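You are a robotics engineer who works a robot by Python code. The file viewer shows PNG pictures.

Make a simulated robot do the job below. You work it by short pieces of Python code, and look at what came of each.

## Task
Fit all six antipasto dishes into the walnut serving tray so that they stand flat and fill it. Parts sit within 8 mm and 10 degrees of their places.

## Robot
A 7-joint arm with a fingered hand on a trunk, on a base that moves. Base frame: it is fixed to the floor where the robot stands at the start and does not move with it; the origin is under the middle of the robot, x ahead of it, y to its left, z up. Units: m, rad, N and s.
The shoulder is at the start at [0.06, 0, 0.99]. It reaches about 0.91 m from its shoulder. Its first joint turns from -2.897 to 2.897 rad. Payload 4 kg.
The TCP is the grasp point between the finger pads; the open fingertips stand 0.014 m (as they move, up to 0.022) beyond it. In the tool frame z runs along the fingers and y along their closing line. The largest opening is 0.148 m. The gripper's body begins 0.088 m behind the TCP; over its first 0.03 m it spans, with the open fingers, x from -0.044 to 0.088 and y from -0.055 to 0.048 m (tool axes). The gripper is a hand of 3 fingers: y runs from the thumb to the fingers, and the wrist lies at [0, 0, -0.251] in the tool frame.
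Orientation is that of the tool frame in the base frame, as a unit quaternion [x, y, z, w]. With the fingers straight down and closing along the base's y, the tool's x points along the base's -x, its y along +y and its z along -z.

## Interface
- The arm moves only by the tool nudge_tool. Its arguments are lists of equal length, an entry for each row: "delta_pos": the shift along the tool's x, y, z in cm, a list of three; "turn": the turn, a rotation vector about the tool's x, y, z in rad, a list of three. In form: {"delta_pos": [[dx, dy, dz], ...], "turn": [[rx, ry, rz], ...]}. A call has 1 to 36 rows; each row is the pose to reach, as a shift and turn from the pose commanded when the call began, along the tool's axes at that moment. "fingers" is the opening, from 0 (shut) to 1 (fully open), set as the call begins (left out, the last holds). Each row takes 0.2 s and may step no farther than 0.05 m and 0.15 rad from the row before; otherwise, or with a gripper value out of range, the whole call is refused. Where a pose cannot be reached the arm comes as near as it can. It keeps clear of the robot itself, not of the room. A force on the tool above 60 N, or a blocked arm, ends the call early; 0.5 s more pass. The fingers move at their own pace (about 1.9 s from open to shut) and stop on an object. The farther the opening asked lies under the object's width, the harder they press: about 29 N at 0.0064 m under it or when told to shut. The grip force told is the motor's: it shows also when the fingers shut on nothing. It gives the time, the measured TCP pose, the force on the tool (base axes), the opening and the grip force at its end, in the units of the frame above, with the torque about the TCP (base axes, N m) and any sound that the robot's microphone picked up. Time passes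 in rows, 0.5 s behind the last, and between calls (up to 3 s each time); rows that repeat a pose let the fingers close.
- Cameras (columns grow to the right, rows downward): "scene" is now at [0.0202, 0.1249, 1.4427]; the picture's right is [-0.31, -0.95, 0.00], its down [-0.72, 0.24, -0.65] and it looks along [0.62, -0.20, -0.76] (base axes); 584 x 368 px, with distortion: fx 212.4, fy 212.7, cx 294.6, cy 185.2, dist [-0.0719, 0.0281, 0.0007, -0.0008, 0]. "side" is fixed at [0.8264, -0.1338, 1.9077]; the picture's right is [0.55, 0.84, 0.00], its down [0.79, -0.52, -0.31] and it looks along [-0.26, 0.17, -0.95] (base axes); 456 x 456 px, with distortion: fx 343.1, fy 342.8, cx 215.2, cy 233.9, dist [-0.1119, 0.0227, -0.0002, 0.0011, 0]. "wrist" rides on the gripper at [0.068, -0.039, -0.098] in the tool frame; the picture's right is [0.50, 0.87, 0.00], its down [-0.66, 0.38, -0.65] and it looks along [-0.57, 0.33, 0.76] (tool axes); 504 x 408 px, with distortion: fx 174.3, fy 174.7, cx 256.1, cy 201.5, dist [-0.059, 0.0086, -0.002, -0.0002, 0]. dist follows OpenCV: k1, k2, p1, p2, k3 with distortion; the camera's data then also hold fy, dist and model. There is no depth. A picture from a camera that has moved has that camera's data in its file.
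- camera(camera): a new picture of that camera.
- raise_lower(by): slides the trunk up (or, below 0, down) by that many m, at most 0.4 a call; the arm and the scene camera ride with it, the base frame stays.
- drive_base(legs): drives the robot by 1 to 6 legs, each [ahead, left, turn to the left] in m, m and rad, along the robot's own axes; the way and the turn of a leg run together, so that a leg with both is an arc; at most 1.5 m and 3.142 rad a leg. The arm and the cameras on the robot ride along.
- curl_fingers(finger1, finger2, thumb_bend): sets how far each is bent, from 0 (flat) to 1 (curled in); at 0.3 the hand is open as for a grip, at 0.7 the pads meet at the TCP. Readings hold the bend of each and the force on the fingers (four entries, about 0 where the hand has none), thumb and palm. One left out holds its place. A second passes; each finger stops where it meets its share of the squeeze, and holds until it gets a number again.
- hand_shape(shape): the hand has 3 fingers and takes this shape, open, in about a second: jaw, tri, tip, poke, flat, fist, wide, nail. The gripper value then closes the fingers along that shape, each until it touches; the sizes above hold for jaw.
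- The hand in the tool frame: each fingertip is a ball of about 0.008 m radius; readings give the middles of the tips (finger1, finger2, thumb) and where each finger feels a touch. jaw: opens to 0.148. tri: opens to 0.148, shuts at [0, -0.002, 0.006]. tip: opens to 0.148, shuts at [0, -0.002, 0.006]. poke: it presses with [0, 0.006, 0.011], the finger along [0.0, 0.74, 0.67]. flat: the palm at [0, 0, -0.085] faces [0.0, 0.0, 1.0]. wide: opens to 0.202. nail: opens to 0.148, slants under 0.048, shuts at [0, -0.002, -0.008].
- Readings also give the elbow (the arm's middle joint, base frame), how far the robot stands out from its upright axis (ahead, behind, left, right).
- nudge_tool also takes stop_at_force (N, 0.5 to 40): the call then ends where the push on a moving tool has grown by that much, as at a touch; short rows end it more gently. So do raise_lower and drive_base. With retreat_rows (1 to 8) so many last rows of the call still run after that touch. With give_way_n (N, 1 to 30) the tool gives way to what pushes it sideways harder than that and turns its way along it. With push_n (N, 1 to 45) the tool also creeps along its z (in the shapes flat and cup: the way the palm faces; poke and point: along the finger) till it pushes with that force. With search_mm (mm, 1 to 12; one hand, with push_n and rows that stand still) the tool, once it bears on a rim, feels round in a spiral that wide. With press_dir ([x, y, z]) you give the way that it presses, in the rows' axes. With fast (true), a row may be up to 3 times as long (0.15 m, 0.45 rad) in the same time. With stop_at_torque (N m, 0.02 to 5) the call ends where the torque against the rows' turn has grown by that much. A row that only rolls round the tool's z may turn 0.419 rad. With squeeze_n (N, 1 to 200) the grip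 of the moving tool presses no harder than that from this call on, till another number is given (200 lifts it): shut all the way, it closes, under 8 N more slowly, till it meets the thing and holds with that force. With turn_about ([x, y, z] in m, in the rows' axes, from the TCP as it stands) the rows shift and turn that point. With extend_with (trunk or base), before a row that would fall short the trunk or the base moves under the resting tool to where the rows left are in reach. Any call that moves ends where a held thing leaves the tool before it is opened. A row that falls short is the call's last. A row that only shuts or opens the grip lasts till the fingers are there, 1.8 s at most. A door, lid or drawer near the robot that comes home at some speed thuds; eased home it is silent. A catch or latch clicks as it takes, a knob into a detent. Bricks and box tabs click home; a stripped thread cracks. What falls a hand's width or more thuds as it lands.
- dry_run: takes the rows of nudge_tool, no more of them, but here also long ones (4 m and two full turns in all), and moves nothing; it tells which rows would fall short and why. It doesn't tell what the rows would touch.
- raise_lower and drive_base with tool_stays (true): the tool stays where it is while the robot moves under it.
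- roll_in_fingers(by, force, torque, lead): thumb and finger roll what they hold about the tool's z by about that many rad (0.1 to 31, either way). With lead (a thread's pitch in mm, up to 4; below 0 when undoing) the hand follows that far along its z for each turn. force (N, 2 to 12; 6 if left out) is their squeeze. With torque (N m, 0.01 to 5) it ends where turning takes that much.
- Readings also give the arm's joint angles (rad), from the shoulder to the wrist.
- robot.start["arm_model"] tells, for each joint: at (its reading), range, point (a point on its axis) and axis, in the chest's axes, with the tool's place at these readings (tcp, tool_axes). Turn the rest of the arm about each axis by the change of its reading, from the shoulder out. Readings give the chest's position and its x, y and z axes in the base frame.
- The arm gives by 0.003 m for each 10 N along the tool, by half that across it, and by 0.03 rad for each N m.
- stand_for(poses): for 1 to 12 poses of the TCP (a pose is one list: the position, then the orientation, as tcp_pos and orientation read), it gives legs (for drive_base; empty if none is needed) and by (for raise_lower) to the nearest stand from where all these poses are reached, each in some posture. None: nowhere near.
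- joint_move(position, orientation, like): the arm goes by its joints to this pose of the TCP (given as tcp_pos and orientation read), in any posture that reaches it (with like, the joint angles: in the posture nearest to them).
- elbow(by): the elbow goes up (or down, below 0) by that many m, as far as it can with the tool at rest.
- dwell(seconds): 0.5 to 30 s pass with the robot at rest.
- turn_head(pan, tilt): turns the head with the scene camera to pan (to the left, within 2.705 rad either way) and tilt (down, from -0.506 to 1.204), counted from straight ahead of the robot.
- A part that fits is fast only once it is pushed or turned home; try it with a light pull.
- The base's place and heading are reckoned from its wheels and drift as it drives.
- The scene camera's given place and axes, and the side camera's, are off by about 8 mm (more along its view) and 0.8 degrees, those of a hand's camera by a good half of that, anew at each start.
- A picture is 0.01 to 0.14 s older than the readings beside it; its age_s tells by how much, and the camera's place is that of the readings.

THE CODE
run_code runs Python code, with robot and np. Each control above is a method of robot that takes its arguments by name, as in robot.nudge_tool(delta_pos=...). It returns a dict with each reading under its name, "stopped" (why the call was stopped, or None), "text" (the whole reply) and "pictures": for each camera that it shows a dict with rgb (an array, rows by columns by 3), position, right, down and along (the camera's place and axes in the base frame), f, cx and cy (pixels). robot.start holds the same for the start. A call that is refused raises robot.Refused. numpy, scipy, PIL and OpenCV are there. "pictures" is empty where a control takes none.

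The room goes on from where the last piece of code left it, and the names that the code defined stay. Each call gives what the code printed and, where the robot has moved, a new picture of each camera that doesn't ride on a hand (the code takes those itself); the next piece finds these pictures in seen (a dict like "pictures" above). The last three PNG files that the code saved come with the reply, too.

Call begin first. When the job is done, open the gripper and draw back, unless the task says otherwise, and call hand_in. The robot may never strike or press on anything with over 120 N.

Request:
begin()

```text
The code runs in /workdir/runs/start0.
time: 0.0
tcp_pos: [0.3842, 0.0969, 1.1289]
orientation: [0.0, 1.0, -0.001, 0.0]
force: [0.2, 0.4, 0.8]
moment: [0.01, 0.0, -0.03]
grip_width: 0.1479
gripper_force: 0.1
shape: jaw
bend: [0.3, 0.3, 0.3]
finger forces: [0.0, 0.0, 0.0, 0.0, 0.0, 0.0]
fingertips: [[0.0714, 0.0408, 0.0055], [-0.0714, 0.0417, 0.0066], [-0.0001, -0.0824, 0.0058]]
joint angles: [-0.222, -0.059, 0.065, 1.583, 0.003, 1.616, -1.283]
elbow: [0.0726, 0.008, 1.3252]
trunk travel left (down, up): [-0.425, 0.165]
robot x, y, heading: [-0.0027, 0.0029, 0.003]
stands out: [0.467, 0.285, 0.317, 0.261]
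chest position: [0.0004, 0.0001, 0.9894]
chest axes: [[1.0, 0.0, 0.0], [0.0, 1.0, -0.0001], [0.0, 0.0001, 1.0]]
head pan, tilt: [-0.316, 0.864]
at 0 s; pictures: scene, side
```

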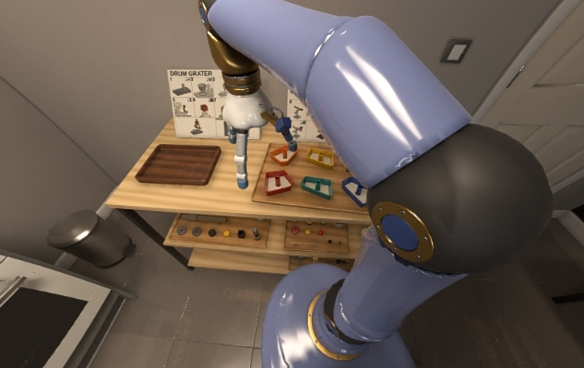

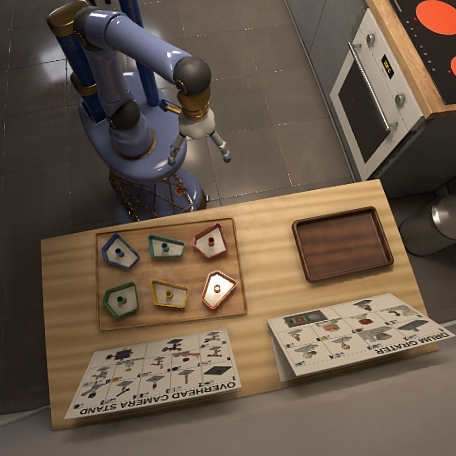

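```python
import cv2, json
from PIL import Image
print(robot.start.keys())
for k,v in robot.start['pictures'].items():
    print(k,{a:b for a,b in v.items() if a!='rgb'})
print(robot.start['arm_model'])
def save(name,rgb,box=None,s=3):
    im=Image.fromarray(np.asarray(rgb).astype(np.uint8))
    if box: im=im.crop(box)
    im=im.resize((int(im.width*s),int(im.height*s)),Image.BICUBIC)
    im.save(name)
P=robot.start['pictures']
save('a.png',P['side']['rgb'],(80,190,420,350),4)
save('b.png',P['scene']['rgb'],(100,110,400,240),4)
r=robot.camera(camera='wrist')
print(r.keys())
print({a:b for a,b in r['pictures']['wrist'].items() if a!='rgb'})
save('c.png',r['pictures']['wrist']['rgb'],None,2)
```

```text
dict_keys(['stopped', 'text', 'time', 'tcp_pos', 'orientation', 'force', 'moment', 'grip_width', 'gripper_force', 'shape', 'bend', 'finger forces', 'fingertips', 'joint angles', 'elbow', 'trunk travel left (down, up)', 'robot x, y, heading', 'stands out', 'chest position', 'chest axes', 'head pan, tilt', 'pictures', 'arm_model'])
scene {'position': array([0.0202, 0.1249, 1.4427]), 'right': array([-3.107e-01, -9.505e-01,  1.000e-04]), 'down': array([-0.7227,  0.2362, -0.6496]), 'along': array([ 0.6174, -0.2019, -0.7603]), 'f': 212.4, 'cx': 294.6, 'cy': 185.2, 'fy': 212.7, 'dist': array([-0.0719,  0.0281,  0.0007, -0.0008,  0.    ]), 'model': 'radial', 'age_s': 0.052}
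wrist {'position': array([0.3164, 0.058 , 1.2255]), 'right': array([-5.001e-01,  8.660e-01,  1.000e-04]), 'down': array([0.6553, 0.3783, 0.6538]), 'along': array([ 0.5661,  0.327 , -0.7567]), 'f': 174.3, 'cx': 256.1, 'cy': 201.5, 'fy': 174.7, 'dist': array([-0.059 ,  0.0086, -0.002 , -0.0002,  0.    ]), 'model': 'radial', 'age_s': 0.048}
side {'position': array([ 0.8264, -0.1338,  1.9077]), 'right': array([0.5485, 0.8362, 0.    ]), 'down': array([ 0.7945, -0.5211, -0.3119]), 'along': array([-0.2608,  0.1711, -0.9501]), 'f': 343.1, 'cx': 215.2, 'cy': 233.9, 'fy': 342.8, 'dist': array([-0.1119,  0.0227, -0.0002,  0.0011,  0.    ]), 'model': 'radial', 'age_s': 0.121}
{'at': [-0.22166, -0.05899, 0.06528, 1.58354, 0.00349, 1.61617, -1.28299], 'range': [[-2.86234, 2.86234], [-1.46608, 2.05949], [-2.56563, 2.56563], [0.03491, 2.56563], [-2.86234, 2.86234], [-2.00713, 2.00713], [-3.00197, 3.00197]], 'point': [[0.06, -0.0001, -0.1617], [0.06, -0.0001, 0.0002], [0.0542, -0.0014, 0.101], [0.0756, 0.0058, 0.3384], [0.1731, 0.0348, 0.3796], [0.3838, 0.097, 0.3897], [0.3839, 0.0969, 0.3197]], 'axis': [[0.0, 0.0001, -1.0], [-0.2198, 0.9755, 0.0001], [-0.0574, -0.013, 0.9983], [-0.2829, 0.9591, -0.0038], [0.9581, 0.2828, 0.046], [-0.2831, 0.9591, -0.0003], [0.0007, -0.0001, -1.0]], 'slides': [False, False, False, False, False, False, False], 'tcp': [0.384, 0.0969, 0.139], 'tool_axes': [[-1.0, 0.0007, -0.0007], [0.0007, 1.0, -0.0001], [0.0007, -0.0001, -1.0]]}
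dict_keys(['stopped', 'text', 'taken', 'pictures'])
{'position': array([0.3164, 0.058 , 1.2255]), 'right': array([-5.001e-01,  8.660e-01,  1.000e-04]), 'down': array([0.6553, 0.3783, 0.6538]), 'along': array([ 0.5661,  0.327 , -0.7567]), 'f': 174.3, 'cx': 256.1, 'cy': 201.5, 'fy': 174.7, 'dist': array([-0.059 ,  0.0086, -0.002 , -0.0002,  0.    ]), 'model': 'radial', 'age_s': 0.048}
at 0 s; pictures: a.png, b.png, c.png
```

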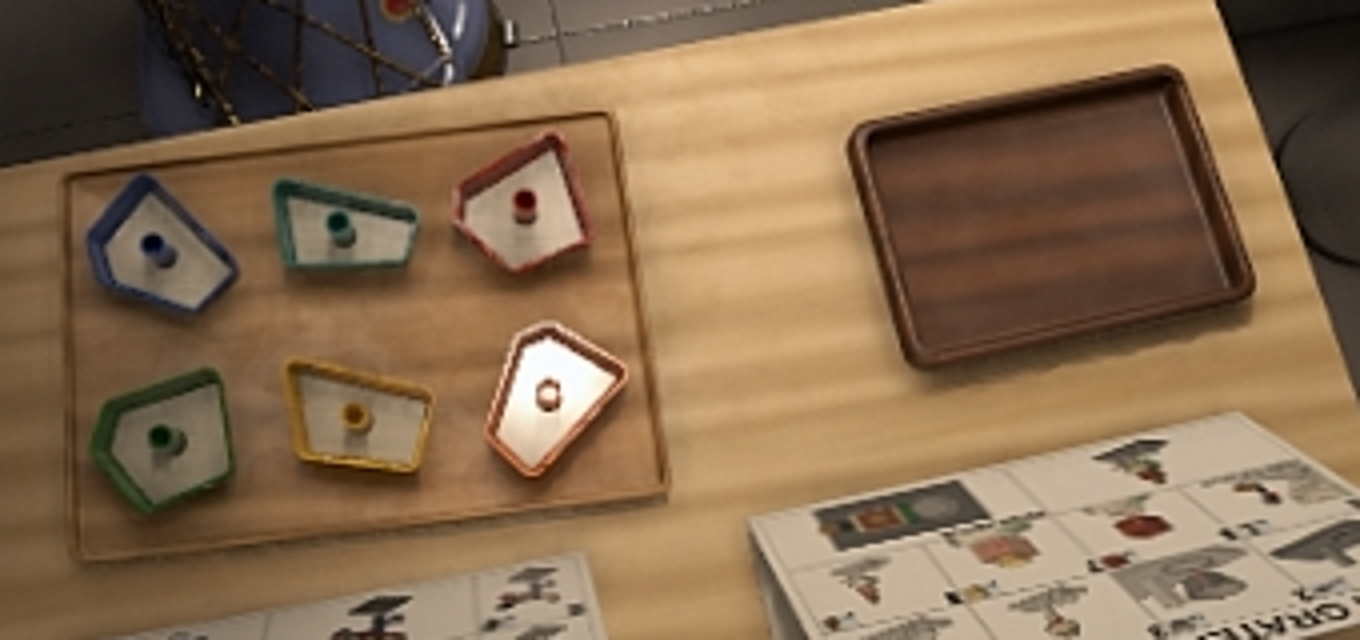

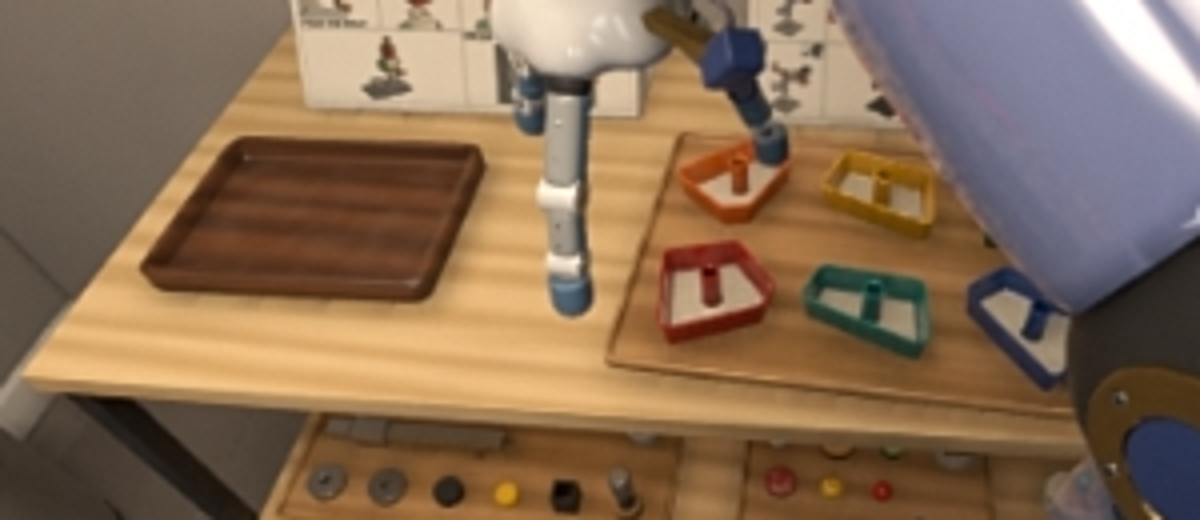

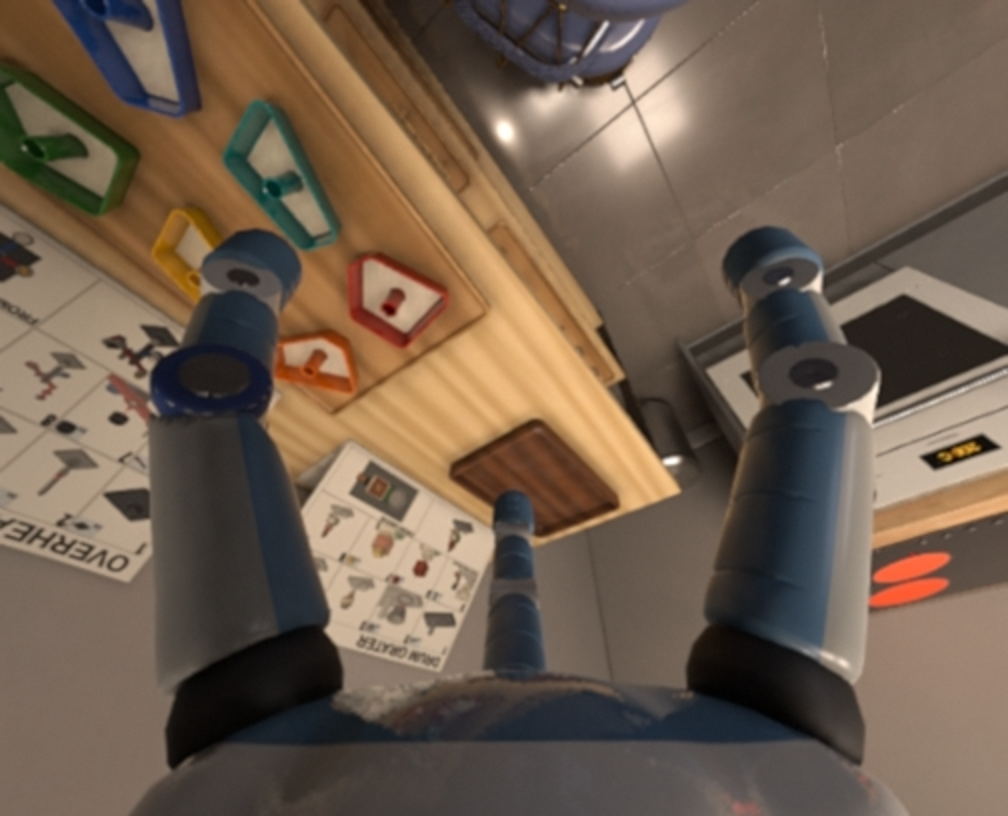

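```python
from scipy.spatial.transform import Rotation as Rot
from scipy.optimize import least_squares
np.set_printoptions(precision=4,suppress=True,linewidth=150)
def KK(c): return np.array([[c['f'],0,c['cx']],[0,c.get('fy',c['f']),c['cy']],[0,0,1.]])
def RR(c):
    M=np.array([c['right'],c['down'],c['along']],float)
    U,_,Vt=np.linalg.svd(M); return U@Vt
def rays(c,uv):
    uv=np.asarray(uv,float).reshape(-1,1,2)
    n=cv2.undistortPointsIter(uv,KK(c),np.array(c['dist'],float),None,None,(3,100,1e-10)).reshape(-1,2)
    d=np.c_[n,np.ones(len(n))]@RR(c)
    return d/np.linalg.norm(d,axis=1)[:,None]
def proj(c,X):
    X=np.asarray(X,float).reshape(-1,3)
    p=(X-c['position'])@RR(c).T
    x=p[:,0]/p[:,2];y=p[:,1]/p[:,2]
    k1,k2,p1,p2,k3=c['dist'];r2=x*x+y*y
    f=1+k1*r2+k2*r2**2+k3*r2**3
    xd=x*f+2*p1*x*y+p2*(r2+2*x*x); yd=y*f+p1*(r2+2*y*y)+2*p2*x*y
    return np.c_[c['f']*xd+c['cx'],c.get('fy',c['f'])*yd+c['cy']]
def onz(c,uv,z):
    d=rays(c,uv); t=(z-c['position'][2])/d[:,2]
    return c['position']+d*t[:,None]
def tri(obs):
    A=np.zeros((3,3));b=np.zeros(3)
    for c,uv in obs:
        d=rays(c,uv)[0];M=np.eye(3)-np.outer(d,d);A+=M;b+=M@c['position']
    X=np.linalg.solve(A,b)
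    return X,[np.round(proj(c,X)[0]-uv,1) for c,uv in obs]
W0=r['pictures']['wrist']
sd=lambda x,y:np.array([80+x/4-.375,190+y/4-.375])
sc=lambda x,y:np.array([100+x/4-.375,110+y/4-.375])
wr=lambda x,y:np.array([x/2-.25,y/2-.25])
for n,a,b,c in [('red top',(524,200),(710,270),(397,296)),('teal top',(338,221),(874,286),(273,187)),('orange top',(548,392),(740,160),(313,370)),('board c',(610,115),(610,360),(487,308)),('board c2',(667,492),(680,135),(333,410)),('tray c',(855,130),(425,292),(538,422)),('tray c2',(1180,68),(143,266),(620,505))]:
    print(n,tri([(P['side'],sd(*a)),(P['scene'],sc(*b)),(W0,wr(*c))]))
print('table corner',tri([(P['side'],(379.5,179.5)),(P['scene'],sc(22,378)),(W0,wr(680,491))]))
```

```text
red top (array([0.5394, 0.0265, 0.8556]), [array([-2.7, -0.6]), array([-0.8,  3.5]), array([-2.7,  6.7])])
teal top (array([ 0.4769, -0.1082,  0.8649]), [array([-2.5, -0.2]), array([-1.5,  1.4]), array([-1. ,  3.5])])
orange top (array([ 0.6836, -0.0419,  0.8594]), [array([-1.9,  0.2]), array([-1.4,  2.1]), array([-2.3,  2.8])])
board c (array([0.5089, 0.1328, 0.8146]), [array([-2.6,  0.8]), array([-0.9,  1. ]), array([0.5, 3. ])])
board c2 (array([ 0.7952, -0.0052,  0.8165]), [array([-2.3,  0.6]), array([-0.3,  2.1]), array([-0.3,  3.6])])
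tray c (array([0.6385, 0.2929, 0.8243]), [array([-2.9,  1.8]), array([-1.6,  1.2]), array([0.4, 2.4])])
tray c2 (array([0.7523, 0.5651, 0.8323]), [array([-2.3,  2. ]), array([-1.4,  2.1]), array([-0.1,  2.7])])
table corner (array([0.6788, 0.6827, 0.796 ]), [array([-1.4,  1.4]), array([-1.4,  0.9]), array([0.1, 1.2])])
at 0 s; pictures: none, as the robot has not moved
```

```python
def ortho(c,x0,x1,y0,y1,z,res=0.001):
    # top view: columns = -y ... rows = -x (x up, y left)
    xs=np.arange(x1,x0,-res);ys=np.arange(y1,y0,-res)
    X,Y=np.meshgrid(xs,ys,indexing='ij')
    pts=np.c_[X.ravel(),Y.ravel(),np.full(X.size,z)]
    uv=proj(c,pts).astype(np.float32).reshape(X.shape+(2,))
    pc=(pts-c['position'])@RR(c).T
    bad=((pc[:,2]<=0)|(np.hypot(pc[:,0],pc[:,1])>2.4*pc[:,2])).reshape(X.shape)
    uv[bad]=-10
    return cv2.remap(np.asarray(c['rgb']).astype(np.uint8),uv[...,0],uv[...,1],cv2.INTER_CUBIC)
print(onz(P['side'],[(41,239),(379.5,179.5),(51,429)],0.80))
print(onz(P['side'],[sd(*p) for p in [(153,245),(338,221),(524,200),(162,436),(354,415),(548,392),(1050,215)]],0.855))
im=ortho(P['side'],-0.1,1.2,-0.6,0.8,0.80,0.00125)
save('a.png',im,None,1)
def qdown(yaw): return (Rot.from_euler('z',yaw)*Rot.from_quat([0,1,0,0])).as_quat()
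pts=[(0.42,-0.24),(0.55,-0.31),(0.68,-0.04),(0.72,0.30),(0.80,0.47),(0.72,0.51)]
print(robot.stand_for(poses=[[x,y,z]+list(qdown(0)) for x,y in pts for z in (0.85,0.95)]))
```

```text
[[ 0.2048 -0.4527  0.8   ]
 [ 0.6779  0.6884  0.8   ]
 [ 0.7694 -0.6909  0.8   ]]
[[ 0.4141 -0.237   0.855 ]
 [ 0.4786 -0.1015  0.855 ]
 [ 0.5456  0.0328  0.855 ]
 [ 0.5524 -0.3043  0.855 ]
 [ 0.6191 -0.1708  0.855 ]
 [ 0.6856 -0.0362  0.855 ]
 [ 0.7905  0.3824  0.855 ]]
{'stopped': None, 'text': 'legs: None\nby: None', 'legs': None, 'by': None, 'pictures': {}}
at 0 s; pictures: scene, side, a.png
```

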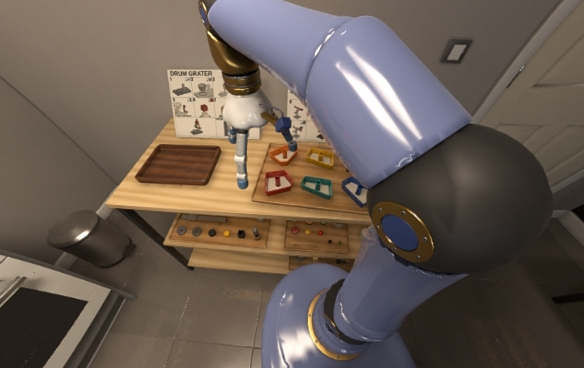

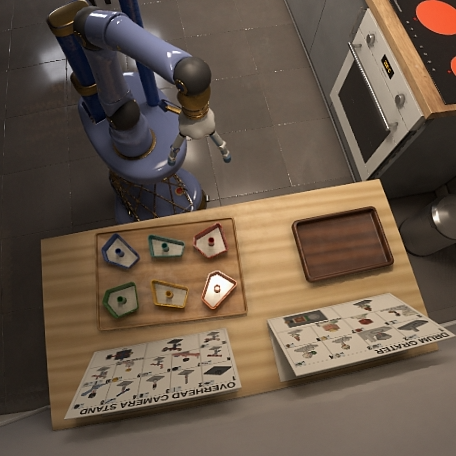

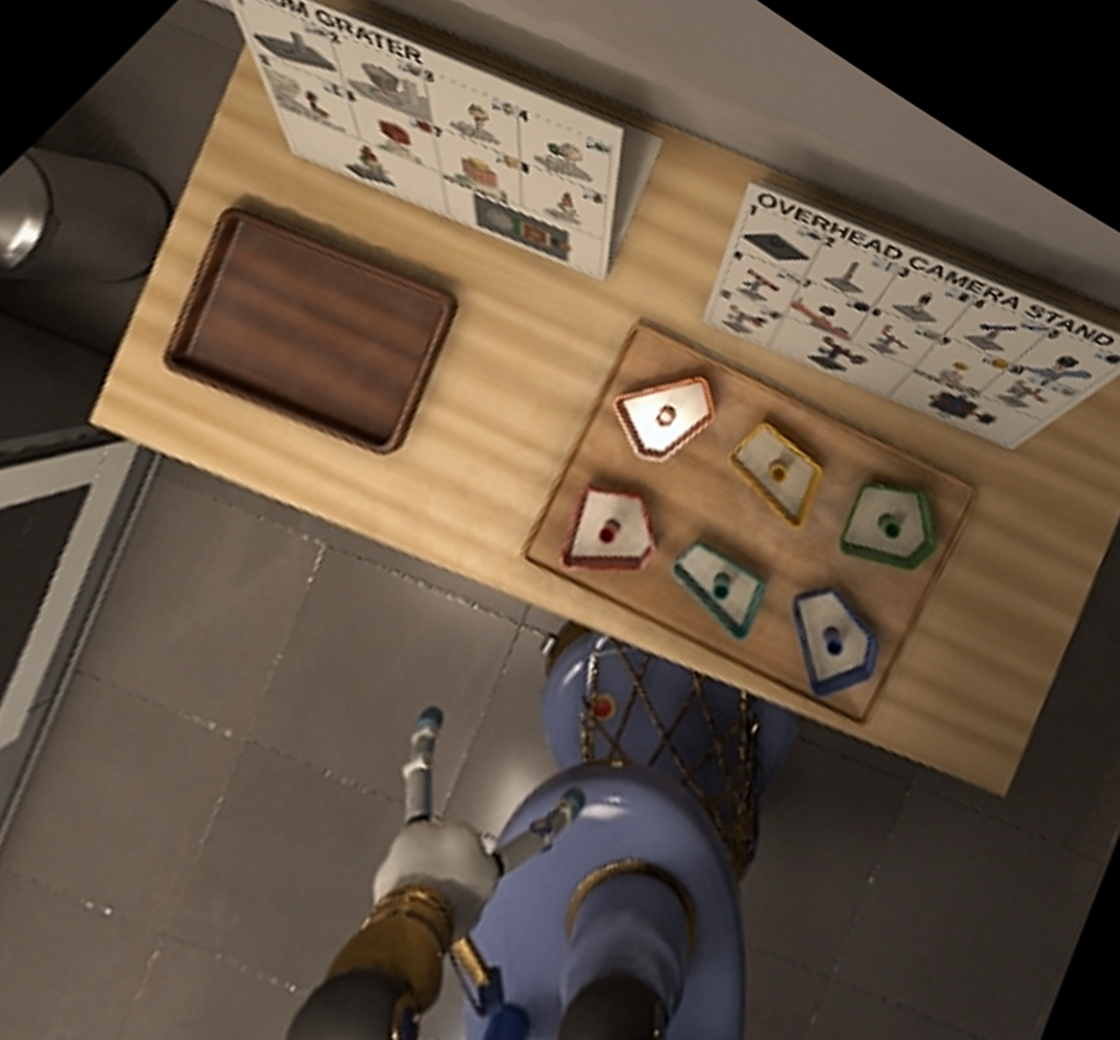

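```python
import pickle
ST={'last':robot.start}
def sync(r):
    ST['last']=r; ST['p']=np.array(r['tcp_pos'],float); ST['R']=Rot.from_quat(r['orientation'])
sync(robot.start)
def Rdown(yaw): return Rot.from_euler('z',yaw)*Rot.from_quat([0,1,0,0])
def yaw_of(R): return (R*Rot.from_quat([0,1,0,0]).inv()).as_euler('zyx')[0]
def rows_to(p,R,step=0.035,astep=0.12,hold=0):
    p0,R0=ST['p'],ST['R']
    d=R0.inv().apply(np.asarray(p,float)-p0); w=(R0.inv()*R).as_rotvec()
    n=max(1,int(np.ceil(max(np.linalg.norm(d)/step,np.linalg.norm(w)/astep))))
    s=list(np.arange(1,n+1)/n)+[1.0]*hold
    return [list(map(float,d*100*k)) for k in s],[list(map(float,w*k)) for k in s]
def brief(r):
    print('t',r['time'],'stop',r['stopped'],'p',r['tcp_pos'],'yaw %.1f'%np.degrees(yaw_of(Rot.from_quat(r['orientation']))),'F',r['force'],'w',r['grip_width'],'gf',r['gripper_force'],'q',r['joint angles'])
def go(p,R=None,step=0.035,astep=0.12,hold=0,quiet=False,**kw):
    if R is None: R=ST['R']
    dp,tn=rows_to(p,R,step,astep,hold)
    assert len(dp)<=36,len(dp)
    r=robot.nudge_tool(delta_pos=dp,turn=tn,**kw)
    err=np.linalg.norm(np.array(r['tcp_pos'])-p); aerr=(Rot.from_quat(r['orientation']).inv()*R).magnitude()
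    ST['last']=r
    if r['stopped'] or err>0.006 or aerr>0.04:
        print('!! short/stopped',round(err,4),round(aerr,3),r['text'][:400]); sync(r); r['ok']=False
    else:
        ST['p']=np.array(p,float);ST['R']=R; r['ok']=True
    if not quiet: brief(r)
    return r
def dry(p,R):
    dp,tn=rows_to(p,R)
    return robot.dry_run(delta_pos=dp,turn=tn)['text']
SH=[]
def shot(tag=''):
    c=dict(robot.camera(camera='wrist')['pictures']['wrist'])
    l=ST['last']; c['tcp']=np.array(l['tcp_pos']);c['q']=np.array(l['orientation']);c['tag']=tag;c['base']=l['robot x, y, heading'];c['w']=l['grip_width']
    SH.append(c); return c
for p,y in [((0.55,0.0,1.0),0),((0.55,0.0,1.0),-0.9),((0.5,-0.15,1.0),0),((0.5,-0.15,1.0),1.0)]:
    print(p,y,dry(np.array(p),Rdown(y)))
```

```text
(0.55, 0.0, 1.0) 0 every row is in reach
fingertips at the last pose, as now bent (base frame): [[0.479, 0.041, 0.994], [0.621, 0.041, 0.994], [0.55, -0.082, 0.994]]
(0.55, 0.0, 1.0) -0.9 every row is in reach
fingertips at the last pose, as now bent (base frame): [[0.538, 0.081, 0.994], [0.626, -0.03, 0.994], [0.486, -0.051, 0.994]]
(0.5, -0.15, 1.0) 0 every row is in reach
fingertips at the last pose, as now bent (base frame): [[0.429, -0.109, 0.994], [0.571, -0.109, 0.994], [0.5, -0.232, 0.993]]
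(0.5, -0.15, 1.0) 1.0 every row is in reach
fingertips at the last pose, as now bent (base frame): [[0.427, -0.187, 0.993], [0.504, -0.068, 0.994], [0.569, -0.194, 0.994]]
at 0 s; pictures: scene, side
```

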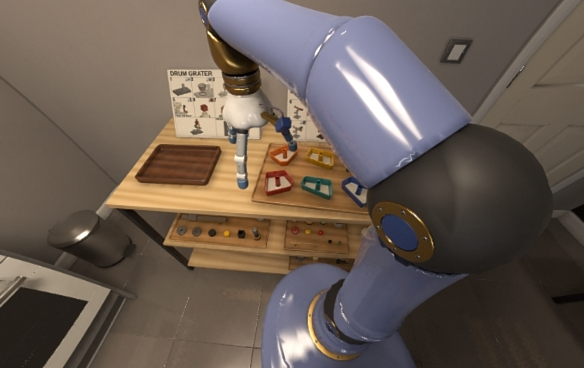

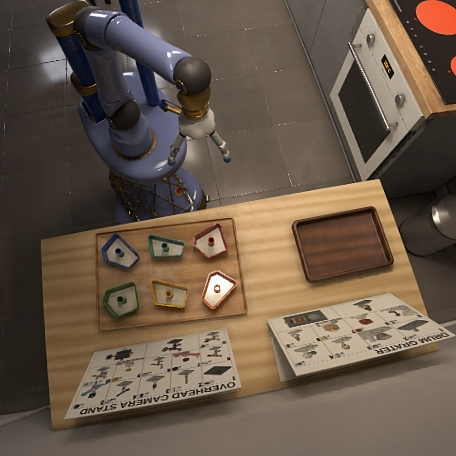

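```python
go(np.array([0.50,-0.04,1.0]),Rdown(-0.5),hold=2); c=shot('v0'); save('a.png',c['rgb'],None,2)
go(np.array([0.53,0.0,0.93]),Rdown(-0.5),hold=2); c=shot('v1'); save('b.png',c['rgb'],None,2)
print(ST['last']['text'])
```

```text
t 1.9 stop None p [0.4989, -0.0375, 0.9983] yaw -28.6 F [-0.5, -0.8, -0.3] w 0.1479 gf 0.0 q [-0.014, 0.253, -0.124, 1.611, 0.038, 1.278, -1.189]
t 3.0 stop None p [0.5302, 0.0011, 0.9295] yaw -28.6 F [-1.0, 0.6, -0.3] w 0.1479 gf 0.1 q [-0.07, 0.393, -0.089, 1.625, 0.04, 1.126, -1.103]
time: 3.0
tcp_pos: [0.5302, 0.0011, 0.9295]
orientation: [0.247, 0.969, 0.001, 0.0]
force: [-1.0, 0.6, -0.3]
mean force: [0.17, 0.97, -0.26]
moment: [-0.04, -0.03, 0.01]
grip_width: 0.1479
gripper_force: 0.1
shape: jaw
bend: [0.3, 0.3, 0.3]
finger forces: [0.0, 0.0, 0.1, 0.0, 0.0, 0.1]
fingertips: [[0.0714, 0.0408, 0.0055], [-0.0714, 0.0417, 0.0066], [-0.0001, -0.0824, 0.0058]]
joint angles: [-0.07, 0.393, -0.089, 1.625, 0.04, 1.126, -1.103]
elbow: [0.2255, 0.0075, 1.286]
joints allow a turn about the tool's z of: [4.887, -2.094]
trunk travel left (down, up): [-0.425, 0.165]
robot x, y, heading: [-0.0027, 0.0029, 0.003]
stands out: [0.621, 0.285, 0.317, 0.261]
chest position: [0.0003, 0.0, 0.9894]
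chest axes: [[1.0, 0.0, 0.0001], [0.0, 1.0, 0.0], [-0.0001, 0.0, 1.0]]
head pan, tilt: [-0.316, 0.864]
at 3 s; pictures: scene, side, a.png, b.png
```

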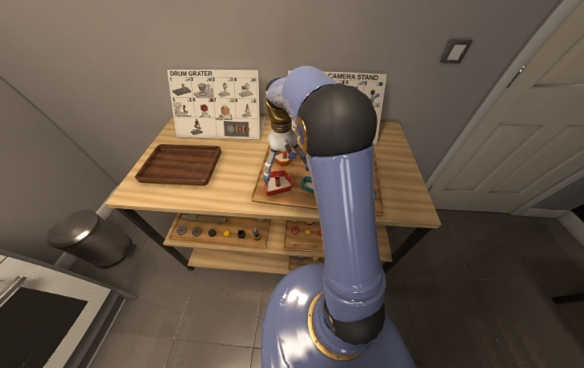

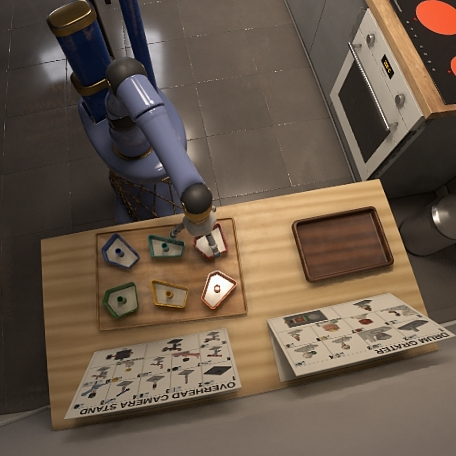

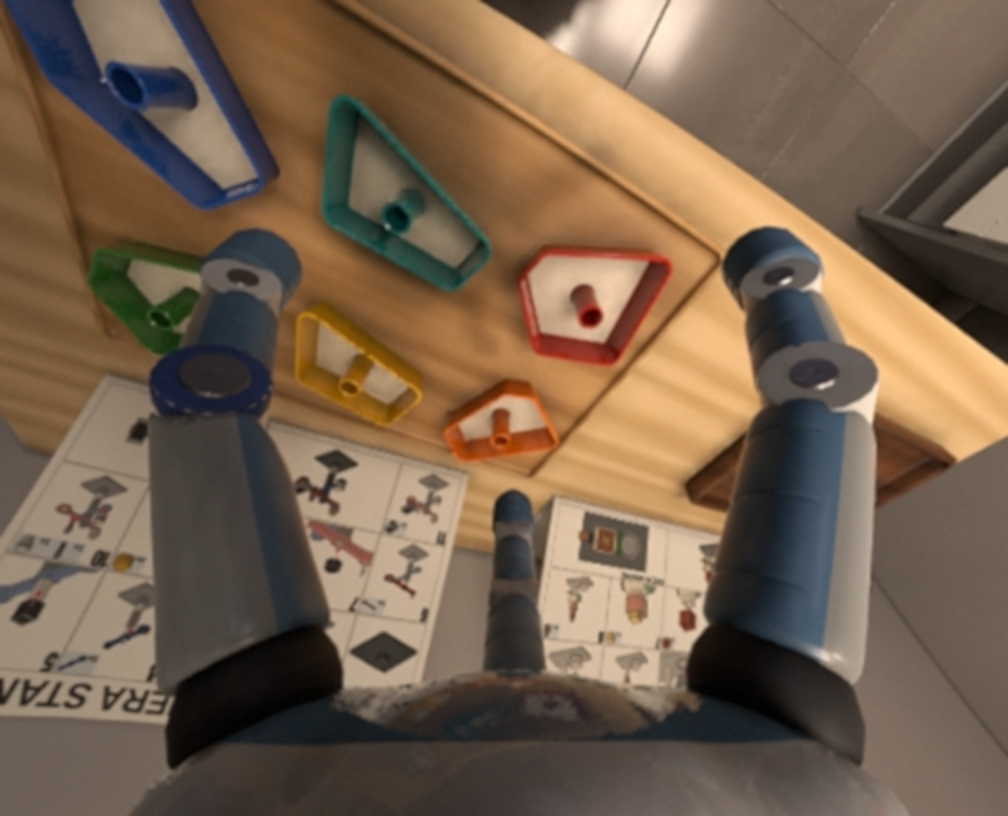

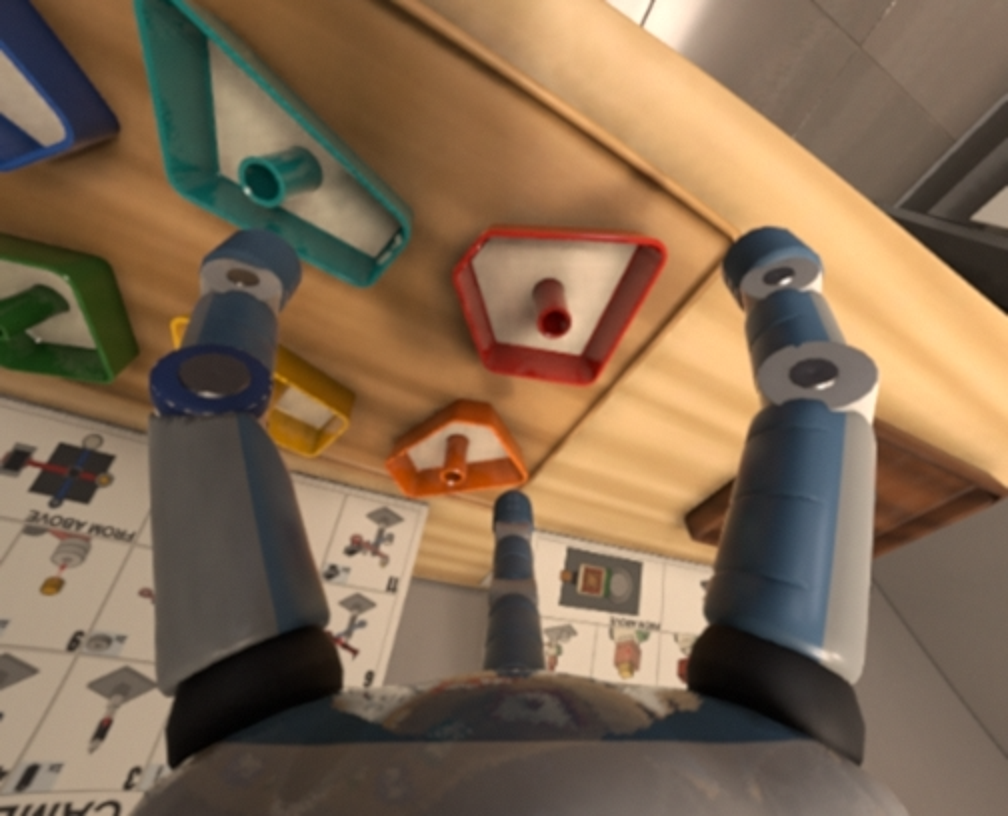

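```python
D0={'blue':(0.41,-0.24),'teal':(0.475,-0.105),'red':(0.54,0.028),'green':(0.548,-0.307),'yellow':(0.615,-0.174),'orange':(0.682,-0.04)}
camoff=np.array([0.068,-0.039,0])
def viewpose(xy,yaw,z=0.93,k=0.6):
    o=Rdown(yaw).apply(camoff)*k
    return np.array([xy[0]-o[0],xy[1]-o[1],z]),Rdown(yaw)
plan=[('red',-0.5),('teal',-0.5),('blue',-0.5),('blue',-2.0),('teal',-2.0),('red',-2.0),('orange',-2.6),('yellow',-2.6),('green',-2.6),('green',-4.0),('yellow',-4.0),('orange',-4.0),('red',-3.7),('teal',-3.7),('blue',-3.7)]
for n,y in plan:
    p,R=viewpose(D0[n],y)
    t=dry(p,R)
    if not t.startswith('every row'): print(n,y,t); continue
    r=go(p,R,hold=3); shot(n)
    if not r['ok']: break
def sheet(name,cs,cols=3,s=1.0):
    ims=[np.asarray(c['rgb']).astype(np.uint8) for c in cs]
    while len(ims)%cols: ims.append(np.zeros_like(ims[0]))
    save(name,np.vstack([np.hstack(ims[i:i+cols]) for i in range(0,len(ims),cols)]),None,s)
sheet('a.png',SH[2:11]); sheet('b.png',SH[11:])
```

```text
t 4.1 stop None p [0.5851, 0.0277, 0.9285] yaw -28.5 F [0.8, -0.5, 0.7] w 0.1479 gf 0.1 q [-0.099, 0.56, -0.072, 1.358, 0.044, 1.223, -1.049]
t 5.8 stop None p [0.5212, -0.1032, 0.9287] yaw -28.7 F [-1.0, -0.4, -1.0] w 0.1479 gf 0.1 q [0.134, 0.398, -0.113, 1.62, 0.052, 1.126, -1.335]
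t 7.5 stop None p [0.4569, -0.2371, 0.9296] yaw -28.5 F [0.7, 0.1, 0.0] w 0.1479 gf 0.0 q [0.4, 0.375, -0.18, 1.658, 0.077, 1.117, -1.672]
t 10.8 stop None p [0.4139, -0.2865, 0.9287] yaw -114.7 F [-0.5, -0.2, -0.2] w 0.1479 gf 0.2 q [0.276, 0.391, -0.513, 1.689, 0.208, 1.115, -0.419]
t 12.5 stop None p [0.4784, -0.1501, 0.9301] yaw -114.6 F [0.2, 0.3, 0.8] w 0.1479 gf 0.0 q [0.0, 0.346, -0.433, 1.726, 0.162, 1.103, -0.052]
t 14.2 stop None p [0.5442, -0.0187, 0.9297] yaw -114.6 F [0.3, 0.6, 1.0] w 0.1479 gf 0.1 q [-0.215, 0.452, -0.344, 1.564, 0.164, 1.154, 0.267]
t 16.1 stop None p [0.6595, -0.0801, 0.9299] yaw -148.9 F [0.3, -0.4, -0.2] w 0.1479 gf 0.0 q [-0.03, 0.895, -0.419, 0.813, 0.33, 1.487, 0.756]
t 17.8 stop None p [0.5937, -0.2148, 0.9281] yaw -148.9 F [0.5, 0.0, 0.8] w 0.1479 gf 0.1 q [0.14, 0.778, -0.487, 1.056, 0.347, 1.382, 0.457]
t 19.5 stop None p [0.5254, -0.3499, 0.9296] yaw -148.9 F [-0.3, 0.1, -0.3] w 0.1479 gf 0.1 q [0.412, 0.799, -0.483, 1.014, 0.351, 1.405, 0.201]
t 22.6 stop None p [0.5045, -0.2913, 0.929] yaw 130.6 F [0.2, 0.9, 0.6] w 0.1479 gf 0.1 q [0.096, 0.7, -0.806, 1.337, 0.501, 1.311, 1.524]
t 24.3 stop None p [0.5719, -0.1574, 0.9298] yaw 130.7 F [0.0, 0.0, -0.1] w 0.1479 gf 0.1 q [-0.162, 0.709, -0.78, 1.306, 0.49, 1.319, 1.819]
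t 26.0 stop None p [0.6398, -0.0221, 0.9288] yaw 130.7 F [0.1, 0.0, 0.0] w 0.1479 gf 0.0 q [-0.305, 0.843, -0.723, 1.033, 0.522, 1.429, 2.126]
t 27.7 stop None p [0.492, 0.0313, 0.9296] yaw 148.2 F [-0.3, -0.1, 0.3] w 0.1479 gf 0.0 q [-0.71, 0.38, -0.803, 1.782, 0.309, 1.103, 1.929]
t 29.4 stop None p [0.4277, -0.1017, 0.9281] yaw 148.2 F [-0.4, 0.3, -0.7] w 0.1479 gf 0.0 q [-0.522, 0.234, -0.899, 1.967, 0.215, 1.04, 1.651]
t 31.1 stop None p [0.3623, -0.2386, 0.9263] yaw 148.2 F [-0.8, -1.0, -0.3] w 0.1479 gf 0.1 q [-0.173, 0.265, -0.965, 1.96, 0.253, 1.045, 1.22]
at 31 s; pictures: scene, side, a.png, b.png
```

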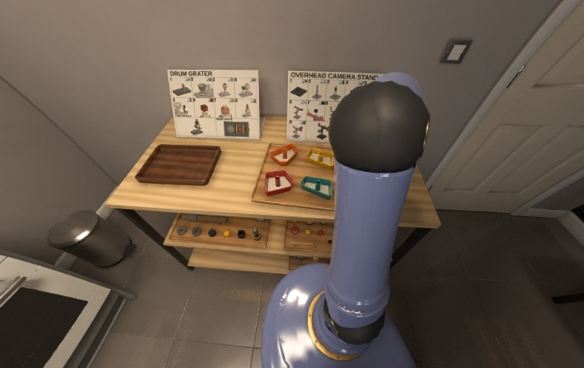

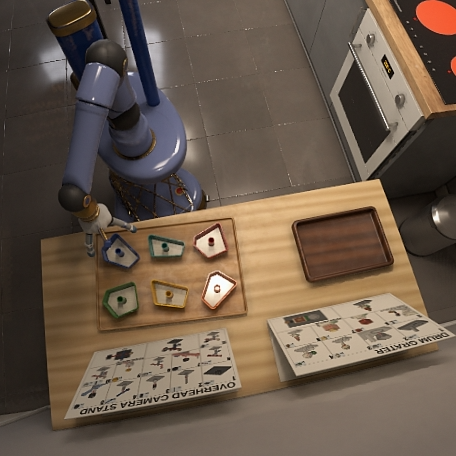

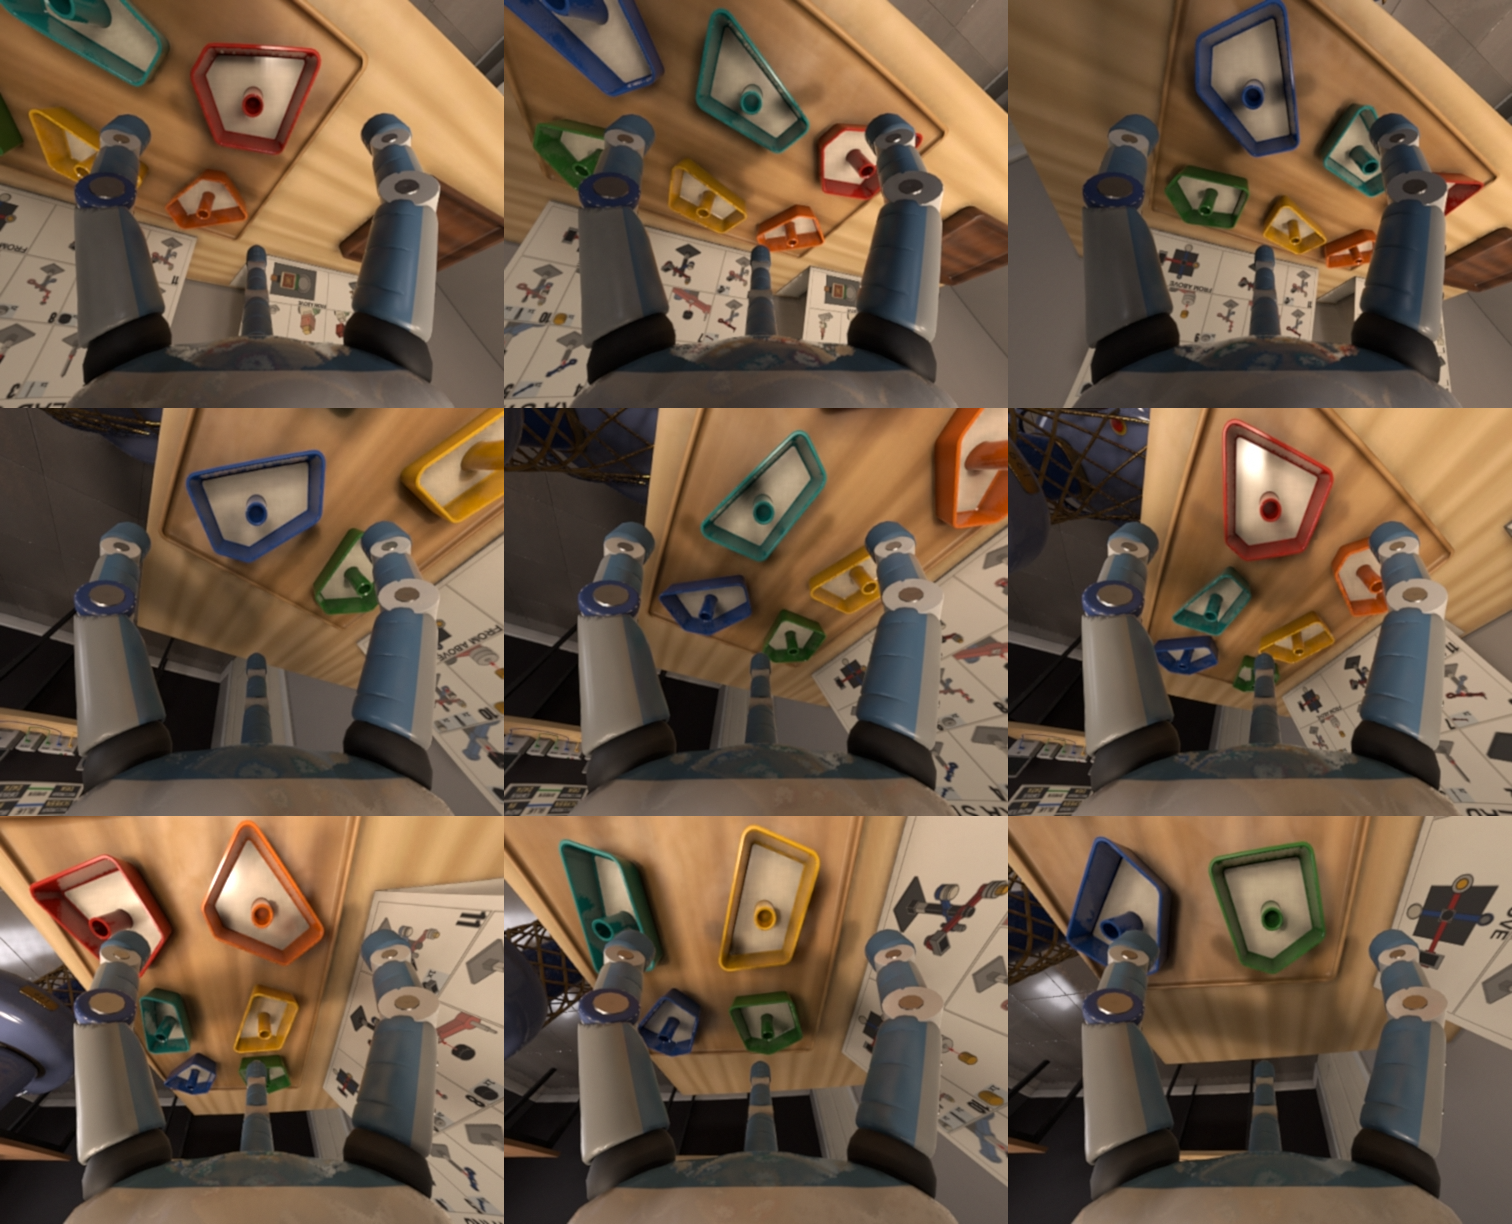

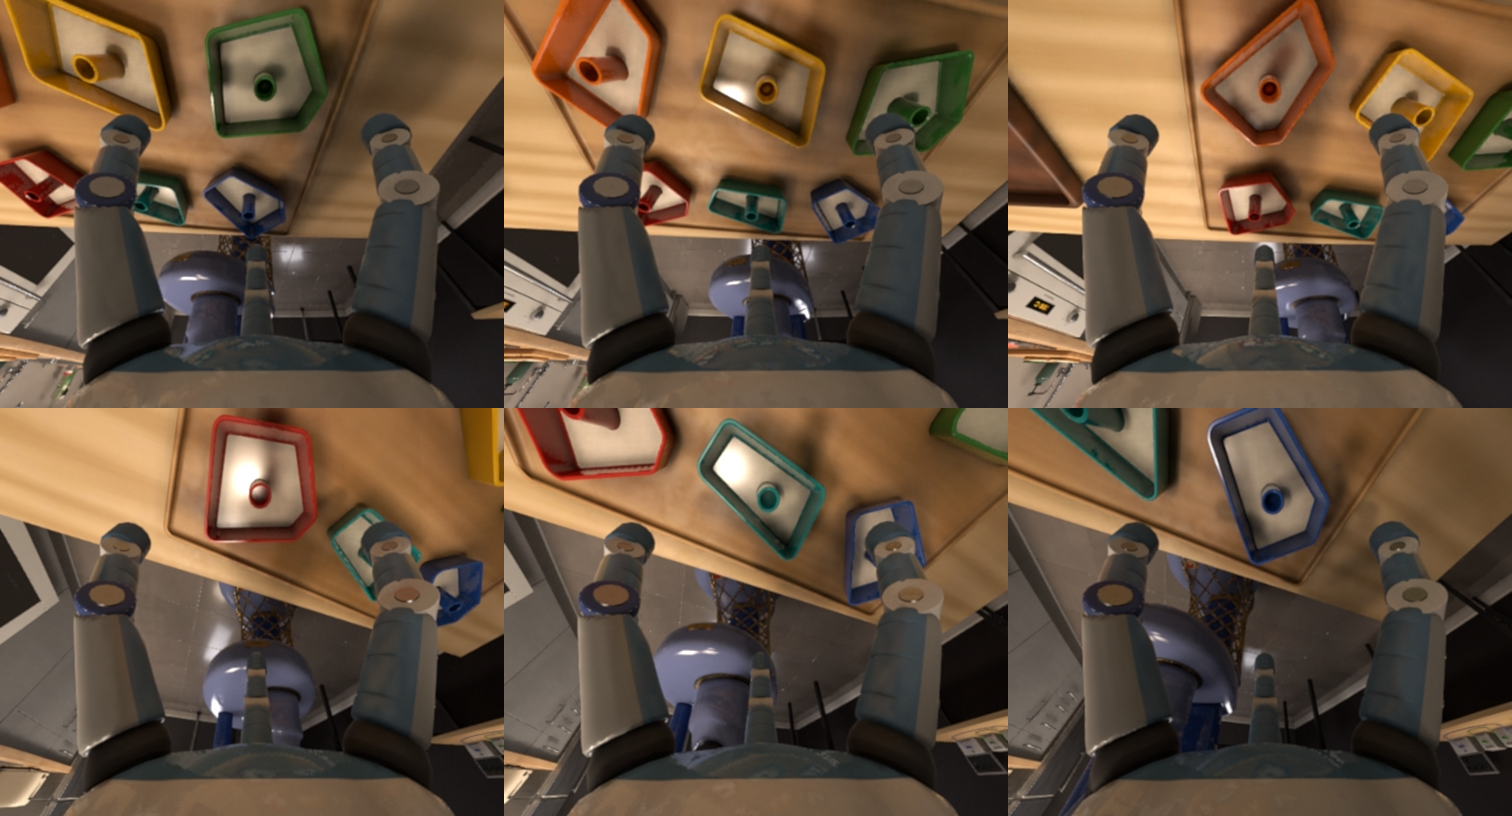

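```python
pickle.dump(SH,open('sh.pkl','wb'))
raw={2:dict(red=(253,103),orange=(204,213)),3:dict(teal=(751,102),yellow=(704,213),orange=(792,243),red=(868,168)),4:dict(blue=(1251,97),green=(1205,210),yellow=(1295,240),teal=(1370,168)),
5:dict(blue=(256,513),green=(366,589)),6:dict(teal=(763,513),blue=(705,613),green=(793,650),yellow=(870,588)),7:dict(red=(1269,509),teal=(1212,615),orange=(1377,585),yellow=(1299,650)),
8:dict(orange=(262,914),red=(98,925),yellow=(264,1033),teal=(166,1036)),9:dict(yellow=(764,917),teal=(601,927),green=(767,1036),blue=(668,1038)),10:dict(green=(1272,918),blue=(1110,929)),
11:dict(green=(264,88),yellow=(86,68),blue=(248,216)),12:dict(yellow=(766,90),orange=(590,69),teal=(752,217),green=(918,117),blue=(848,222)),13:dict(orange=(1269,90),yellow=(1424,116),red=(1255,216),teal=(1351,222)),
14:dict(red=(260,495)),15:dict(teal=(768,497)),16:dict(blue=(1271,500))}
OBS=[(i,n,np.array([u%504,v%408],float)) for i,d in raw.items() for n,(u,v) in d.items()]
for n,uv in dict(red=(589,316),teal=(397,219),blue=(125,86),green=(160,319),yellow=(349,388),orange=(501,442)).items(): OBS.append((0,n,wr(*uv)))
for n,uv in dict(red=(554,322),teal=(262,181),orange=(452,479)).items(): OBS.append((1,n,wr(*uv)))
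names=list(D0)
def fixcam(c,he):
    # he: 3 shift (camera axes), 3 rotvec (camera axes)
    M=RR(c); d=dict(c); d['position']=np.array(c['position'])+he[:3]@M
    M2=Rot.from_rotvec(he[3:6]).as_matrix().T@M
    d['right'],d['down'],d['along']=M2; return d
def res(x):
    he=x[:6]; z=x[6]; xy=x[7:].reshape(-1,2); cs={i:fixcam(SH[i],he) for i in range(17)}
    return np.r_[np.concatenate([proj(cs[i],[*xy[names.index(n)],z])[0]-uv for i,n,uv in OBS]),he[:3]/0.004*.5,he[3:]/0.008*.5]
x0=np.r_[np.zeros(6),0.855,np.array([D0[n] for n in names]).ravel()]
s=least_squares(res,x0,loss='soft_l1')
print(s.x, np.sqrt(np.mean(s.fun[:-6]**2)))
print(np.sqrt(np.diag(np.linalg.inv(s.jac.T@s.jac)))*0.6)
HE=s.x[:6].copy(); ZP=s.x[6]; DP={n:s.x[7+2*k:9+2*k] for k,n in enumerate(names)}
for (i,n,uv),e in zip(OBS,s.fun[:-6].reshape(-1,2)): print(i,n,np.round(e,1),end=' | ')
# consistency of camera pose with tcp readings
for c in SH[:6]:
    R=Rot.from_quat(c['q']); print(R.inv().apply(c['position']-c['tcp']),R.inv().apply(c['along']))
```

```text
[-0.0002  0.0046  0.0012  0.0012  0.0016  0.0033  0.8526  0.4116 -0.2473  0.4798 -0.1106  0.5452  0.026   0.5511 -0.316   0.6184 -0.1798  0.686
 -0.0436] 1.2275024379475548
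[0.0004 0.0034 0.004  0.0026 0.0018 0.0015 0.0052 0.0003 0.0003 0.0003 0.0003 0.0004 0.0003 0.0004 0.0004 0.0003 0.0003 0.0004 0.0004]
2 red [-0.3  0.8] | 2 orange [-1.1  0.2] | 3 teal [-0.1  1.8] | 3 yellow [-1.2 -0.3] | 3 orange [ 0.  -0.5] | 3 red [-0.6  2.2] | 4 blue [1.1 0.3] | 4 green [ 0.2 -0. ] | 4 yellow [0.2 0.1] | 4 teal [-0.1 -0.3] | 5 blue [-0.1 -0.7] | 5 green [-2.3 -1.6] | 6 teal [ 1.4 -2.8] | 6 blue [0.2 2.4] | 6 green [0.1 0.4] | 6 yellow [-0.4 -2.1] | 7 red [ 0.5 -0.4] | 7 teal [-0.9  0.6] | 7 orange [0.3 1. ] | 7 yellow [-0.1  1.1] | 8 orange [-0.   0.6] | 8 red [1.4 1.8] | 8 yellow [0.4 0.4] | 8 teal [-4.8 -0. ] | 9 yellow [0.4 0.3] | 9 teal [2.3 1.6] | 9 green [ 0.6 -0.7] | 9 blue [-3.9  0.3] | 10 green [-1.2 -1.1] | 10 blue [-0.1  0.2] | 11 green [ 0.5 -0.4] | 11 yellow [-0.5 -0.3] | 11 blue [ 0.4 -1.3] | 12 yellow [0.1 0.7] | 12 orange [-2.   1.4] | 12 teal [-1.8 -1.6] | 12 green [ 0.9 -0.5] | 12 blue [1.8 1.6] | 13 orange [-0.6 -0.7] | 13 yellow [-1.9 -0.6] | 13 red [-1.4  0.2] | 13 teal [1.9 1. ] | 14 red [-0.3  1.9] | 15 teal [-0.3  1.5] | 16 blue [ 2.8 -0.9] | 0 red [ 1.2 -0.3] | 0 teal [-0.  -0.3] | 0 blue [ 0.8 -1.1] | 0 green [-0.  -0.7] | 0 yellow [-0.1 -0.7] | 0 orange [-0.4 -0.6] | 1 red [ 0.5 -1.8] | 1 teal [0.1 0.1] | 1 orange [ 0.2 -2. ] | [ 0.0689 -0.0388 -0.097 ] [-0.5651  0.3276  0.7572]
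[ 0.0687 -0.0394 -0.0981] [-0.5653  0.3282  0.7568]
[ 0.0694 -0.0382 -0.0989] [-0.5669  0.3277  0.7558]
[ 0.0704 -0.0394 -0.0969] [-0.5655  0.3295  0.7561]
[ 0.0694 -0.039  -0.0973] [-0.568   0.3269  0.7554]
[ 0.069  -0.0385 -0.0974] [-0.5671  0.328   0.7556]
at 31 s; pictures: none, as the robot has not moved
```

```python
own={n:[i for i in range(2,17) if SH[i]['tag']==n] for n in names}
def crop(c,xy,z,h=0.08,res=0.0004):
    return ortho(c,xy[0]-h,xy[0]+h-res/2,xy[1]-h,xy[1]+h-res/2,z,res)[:400,:400]
rows=[]
for n in names:
    ims=[crop(fixcam(SH[i],HE),DP[n],0.836) for i in own[n]]
    while len(ims)<3: ims.append(np.zeros_like(ims[0]))
    rows.append(np.hstack(ims))
save('a.png',np.vstack(rows[:3]),None,1);save('b.png',np.vstack(rows[3:]),None,1)
save('c.png',SH[3]['rgb'],(150,0,350,200),5)
```

```text
at 31 s; pictures: a.png, b.png, c.png
```

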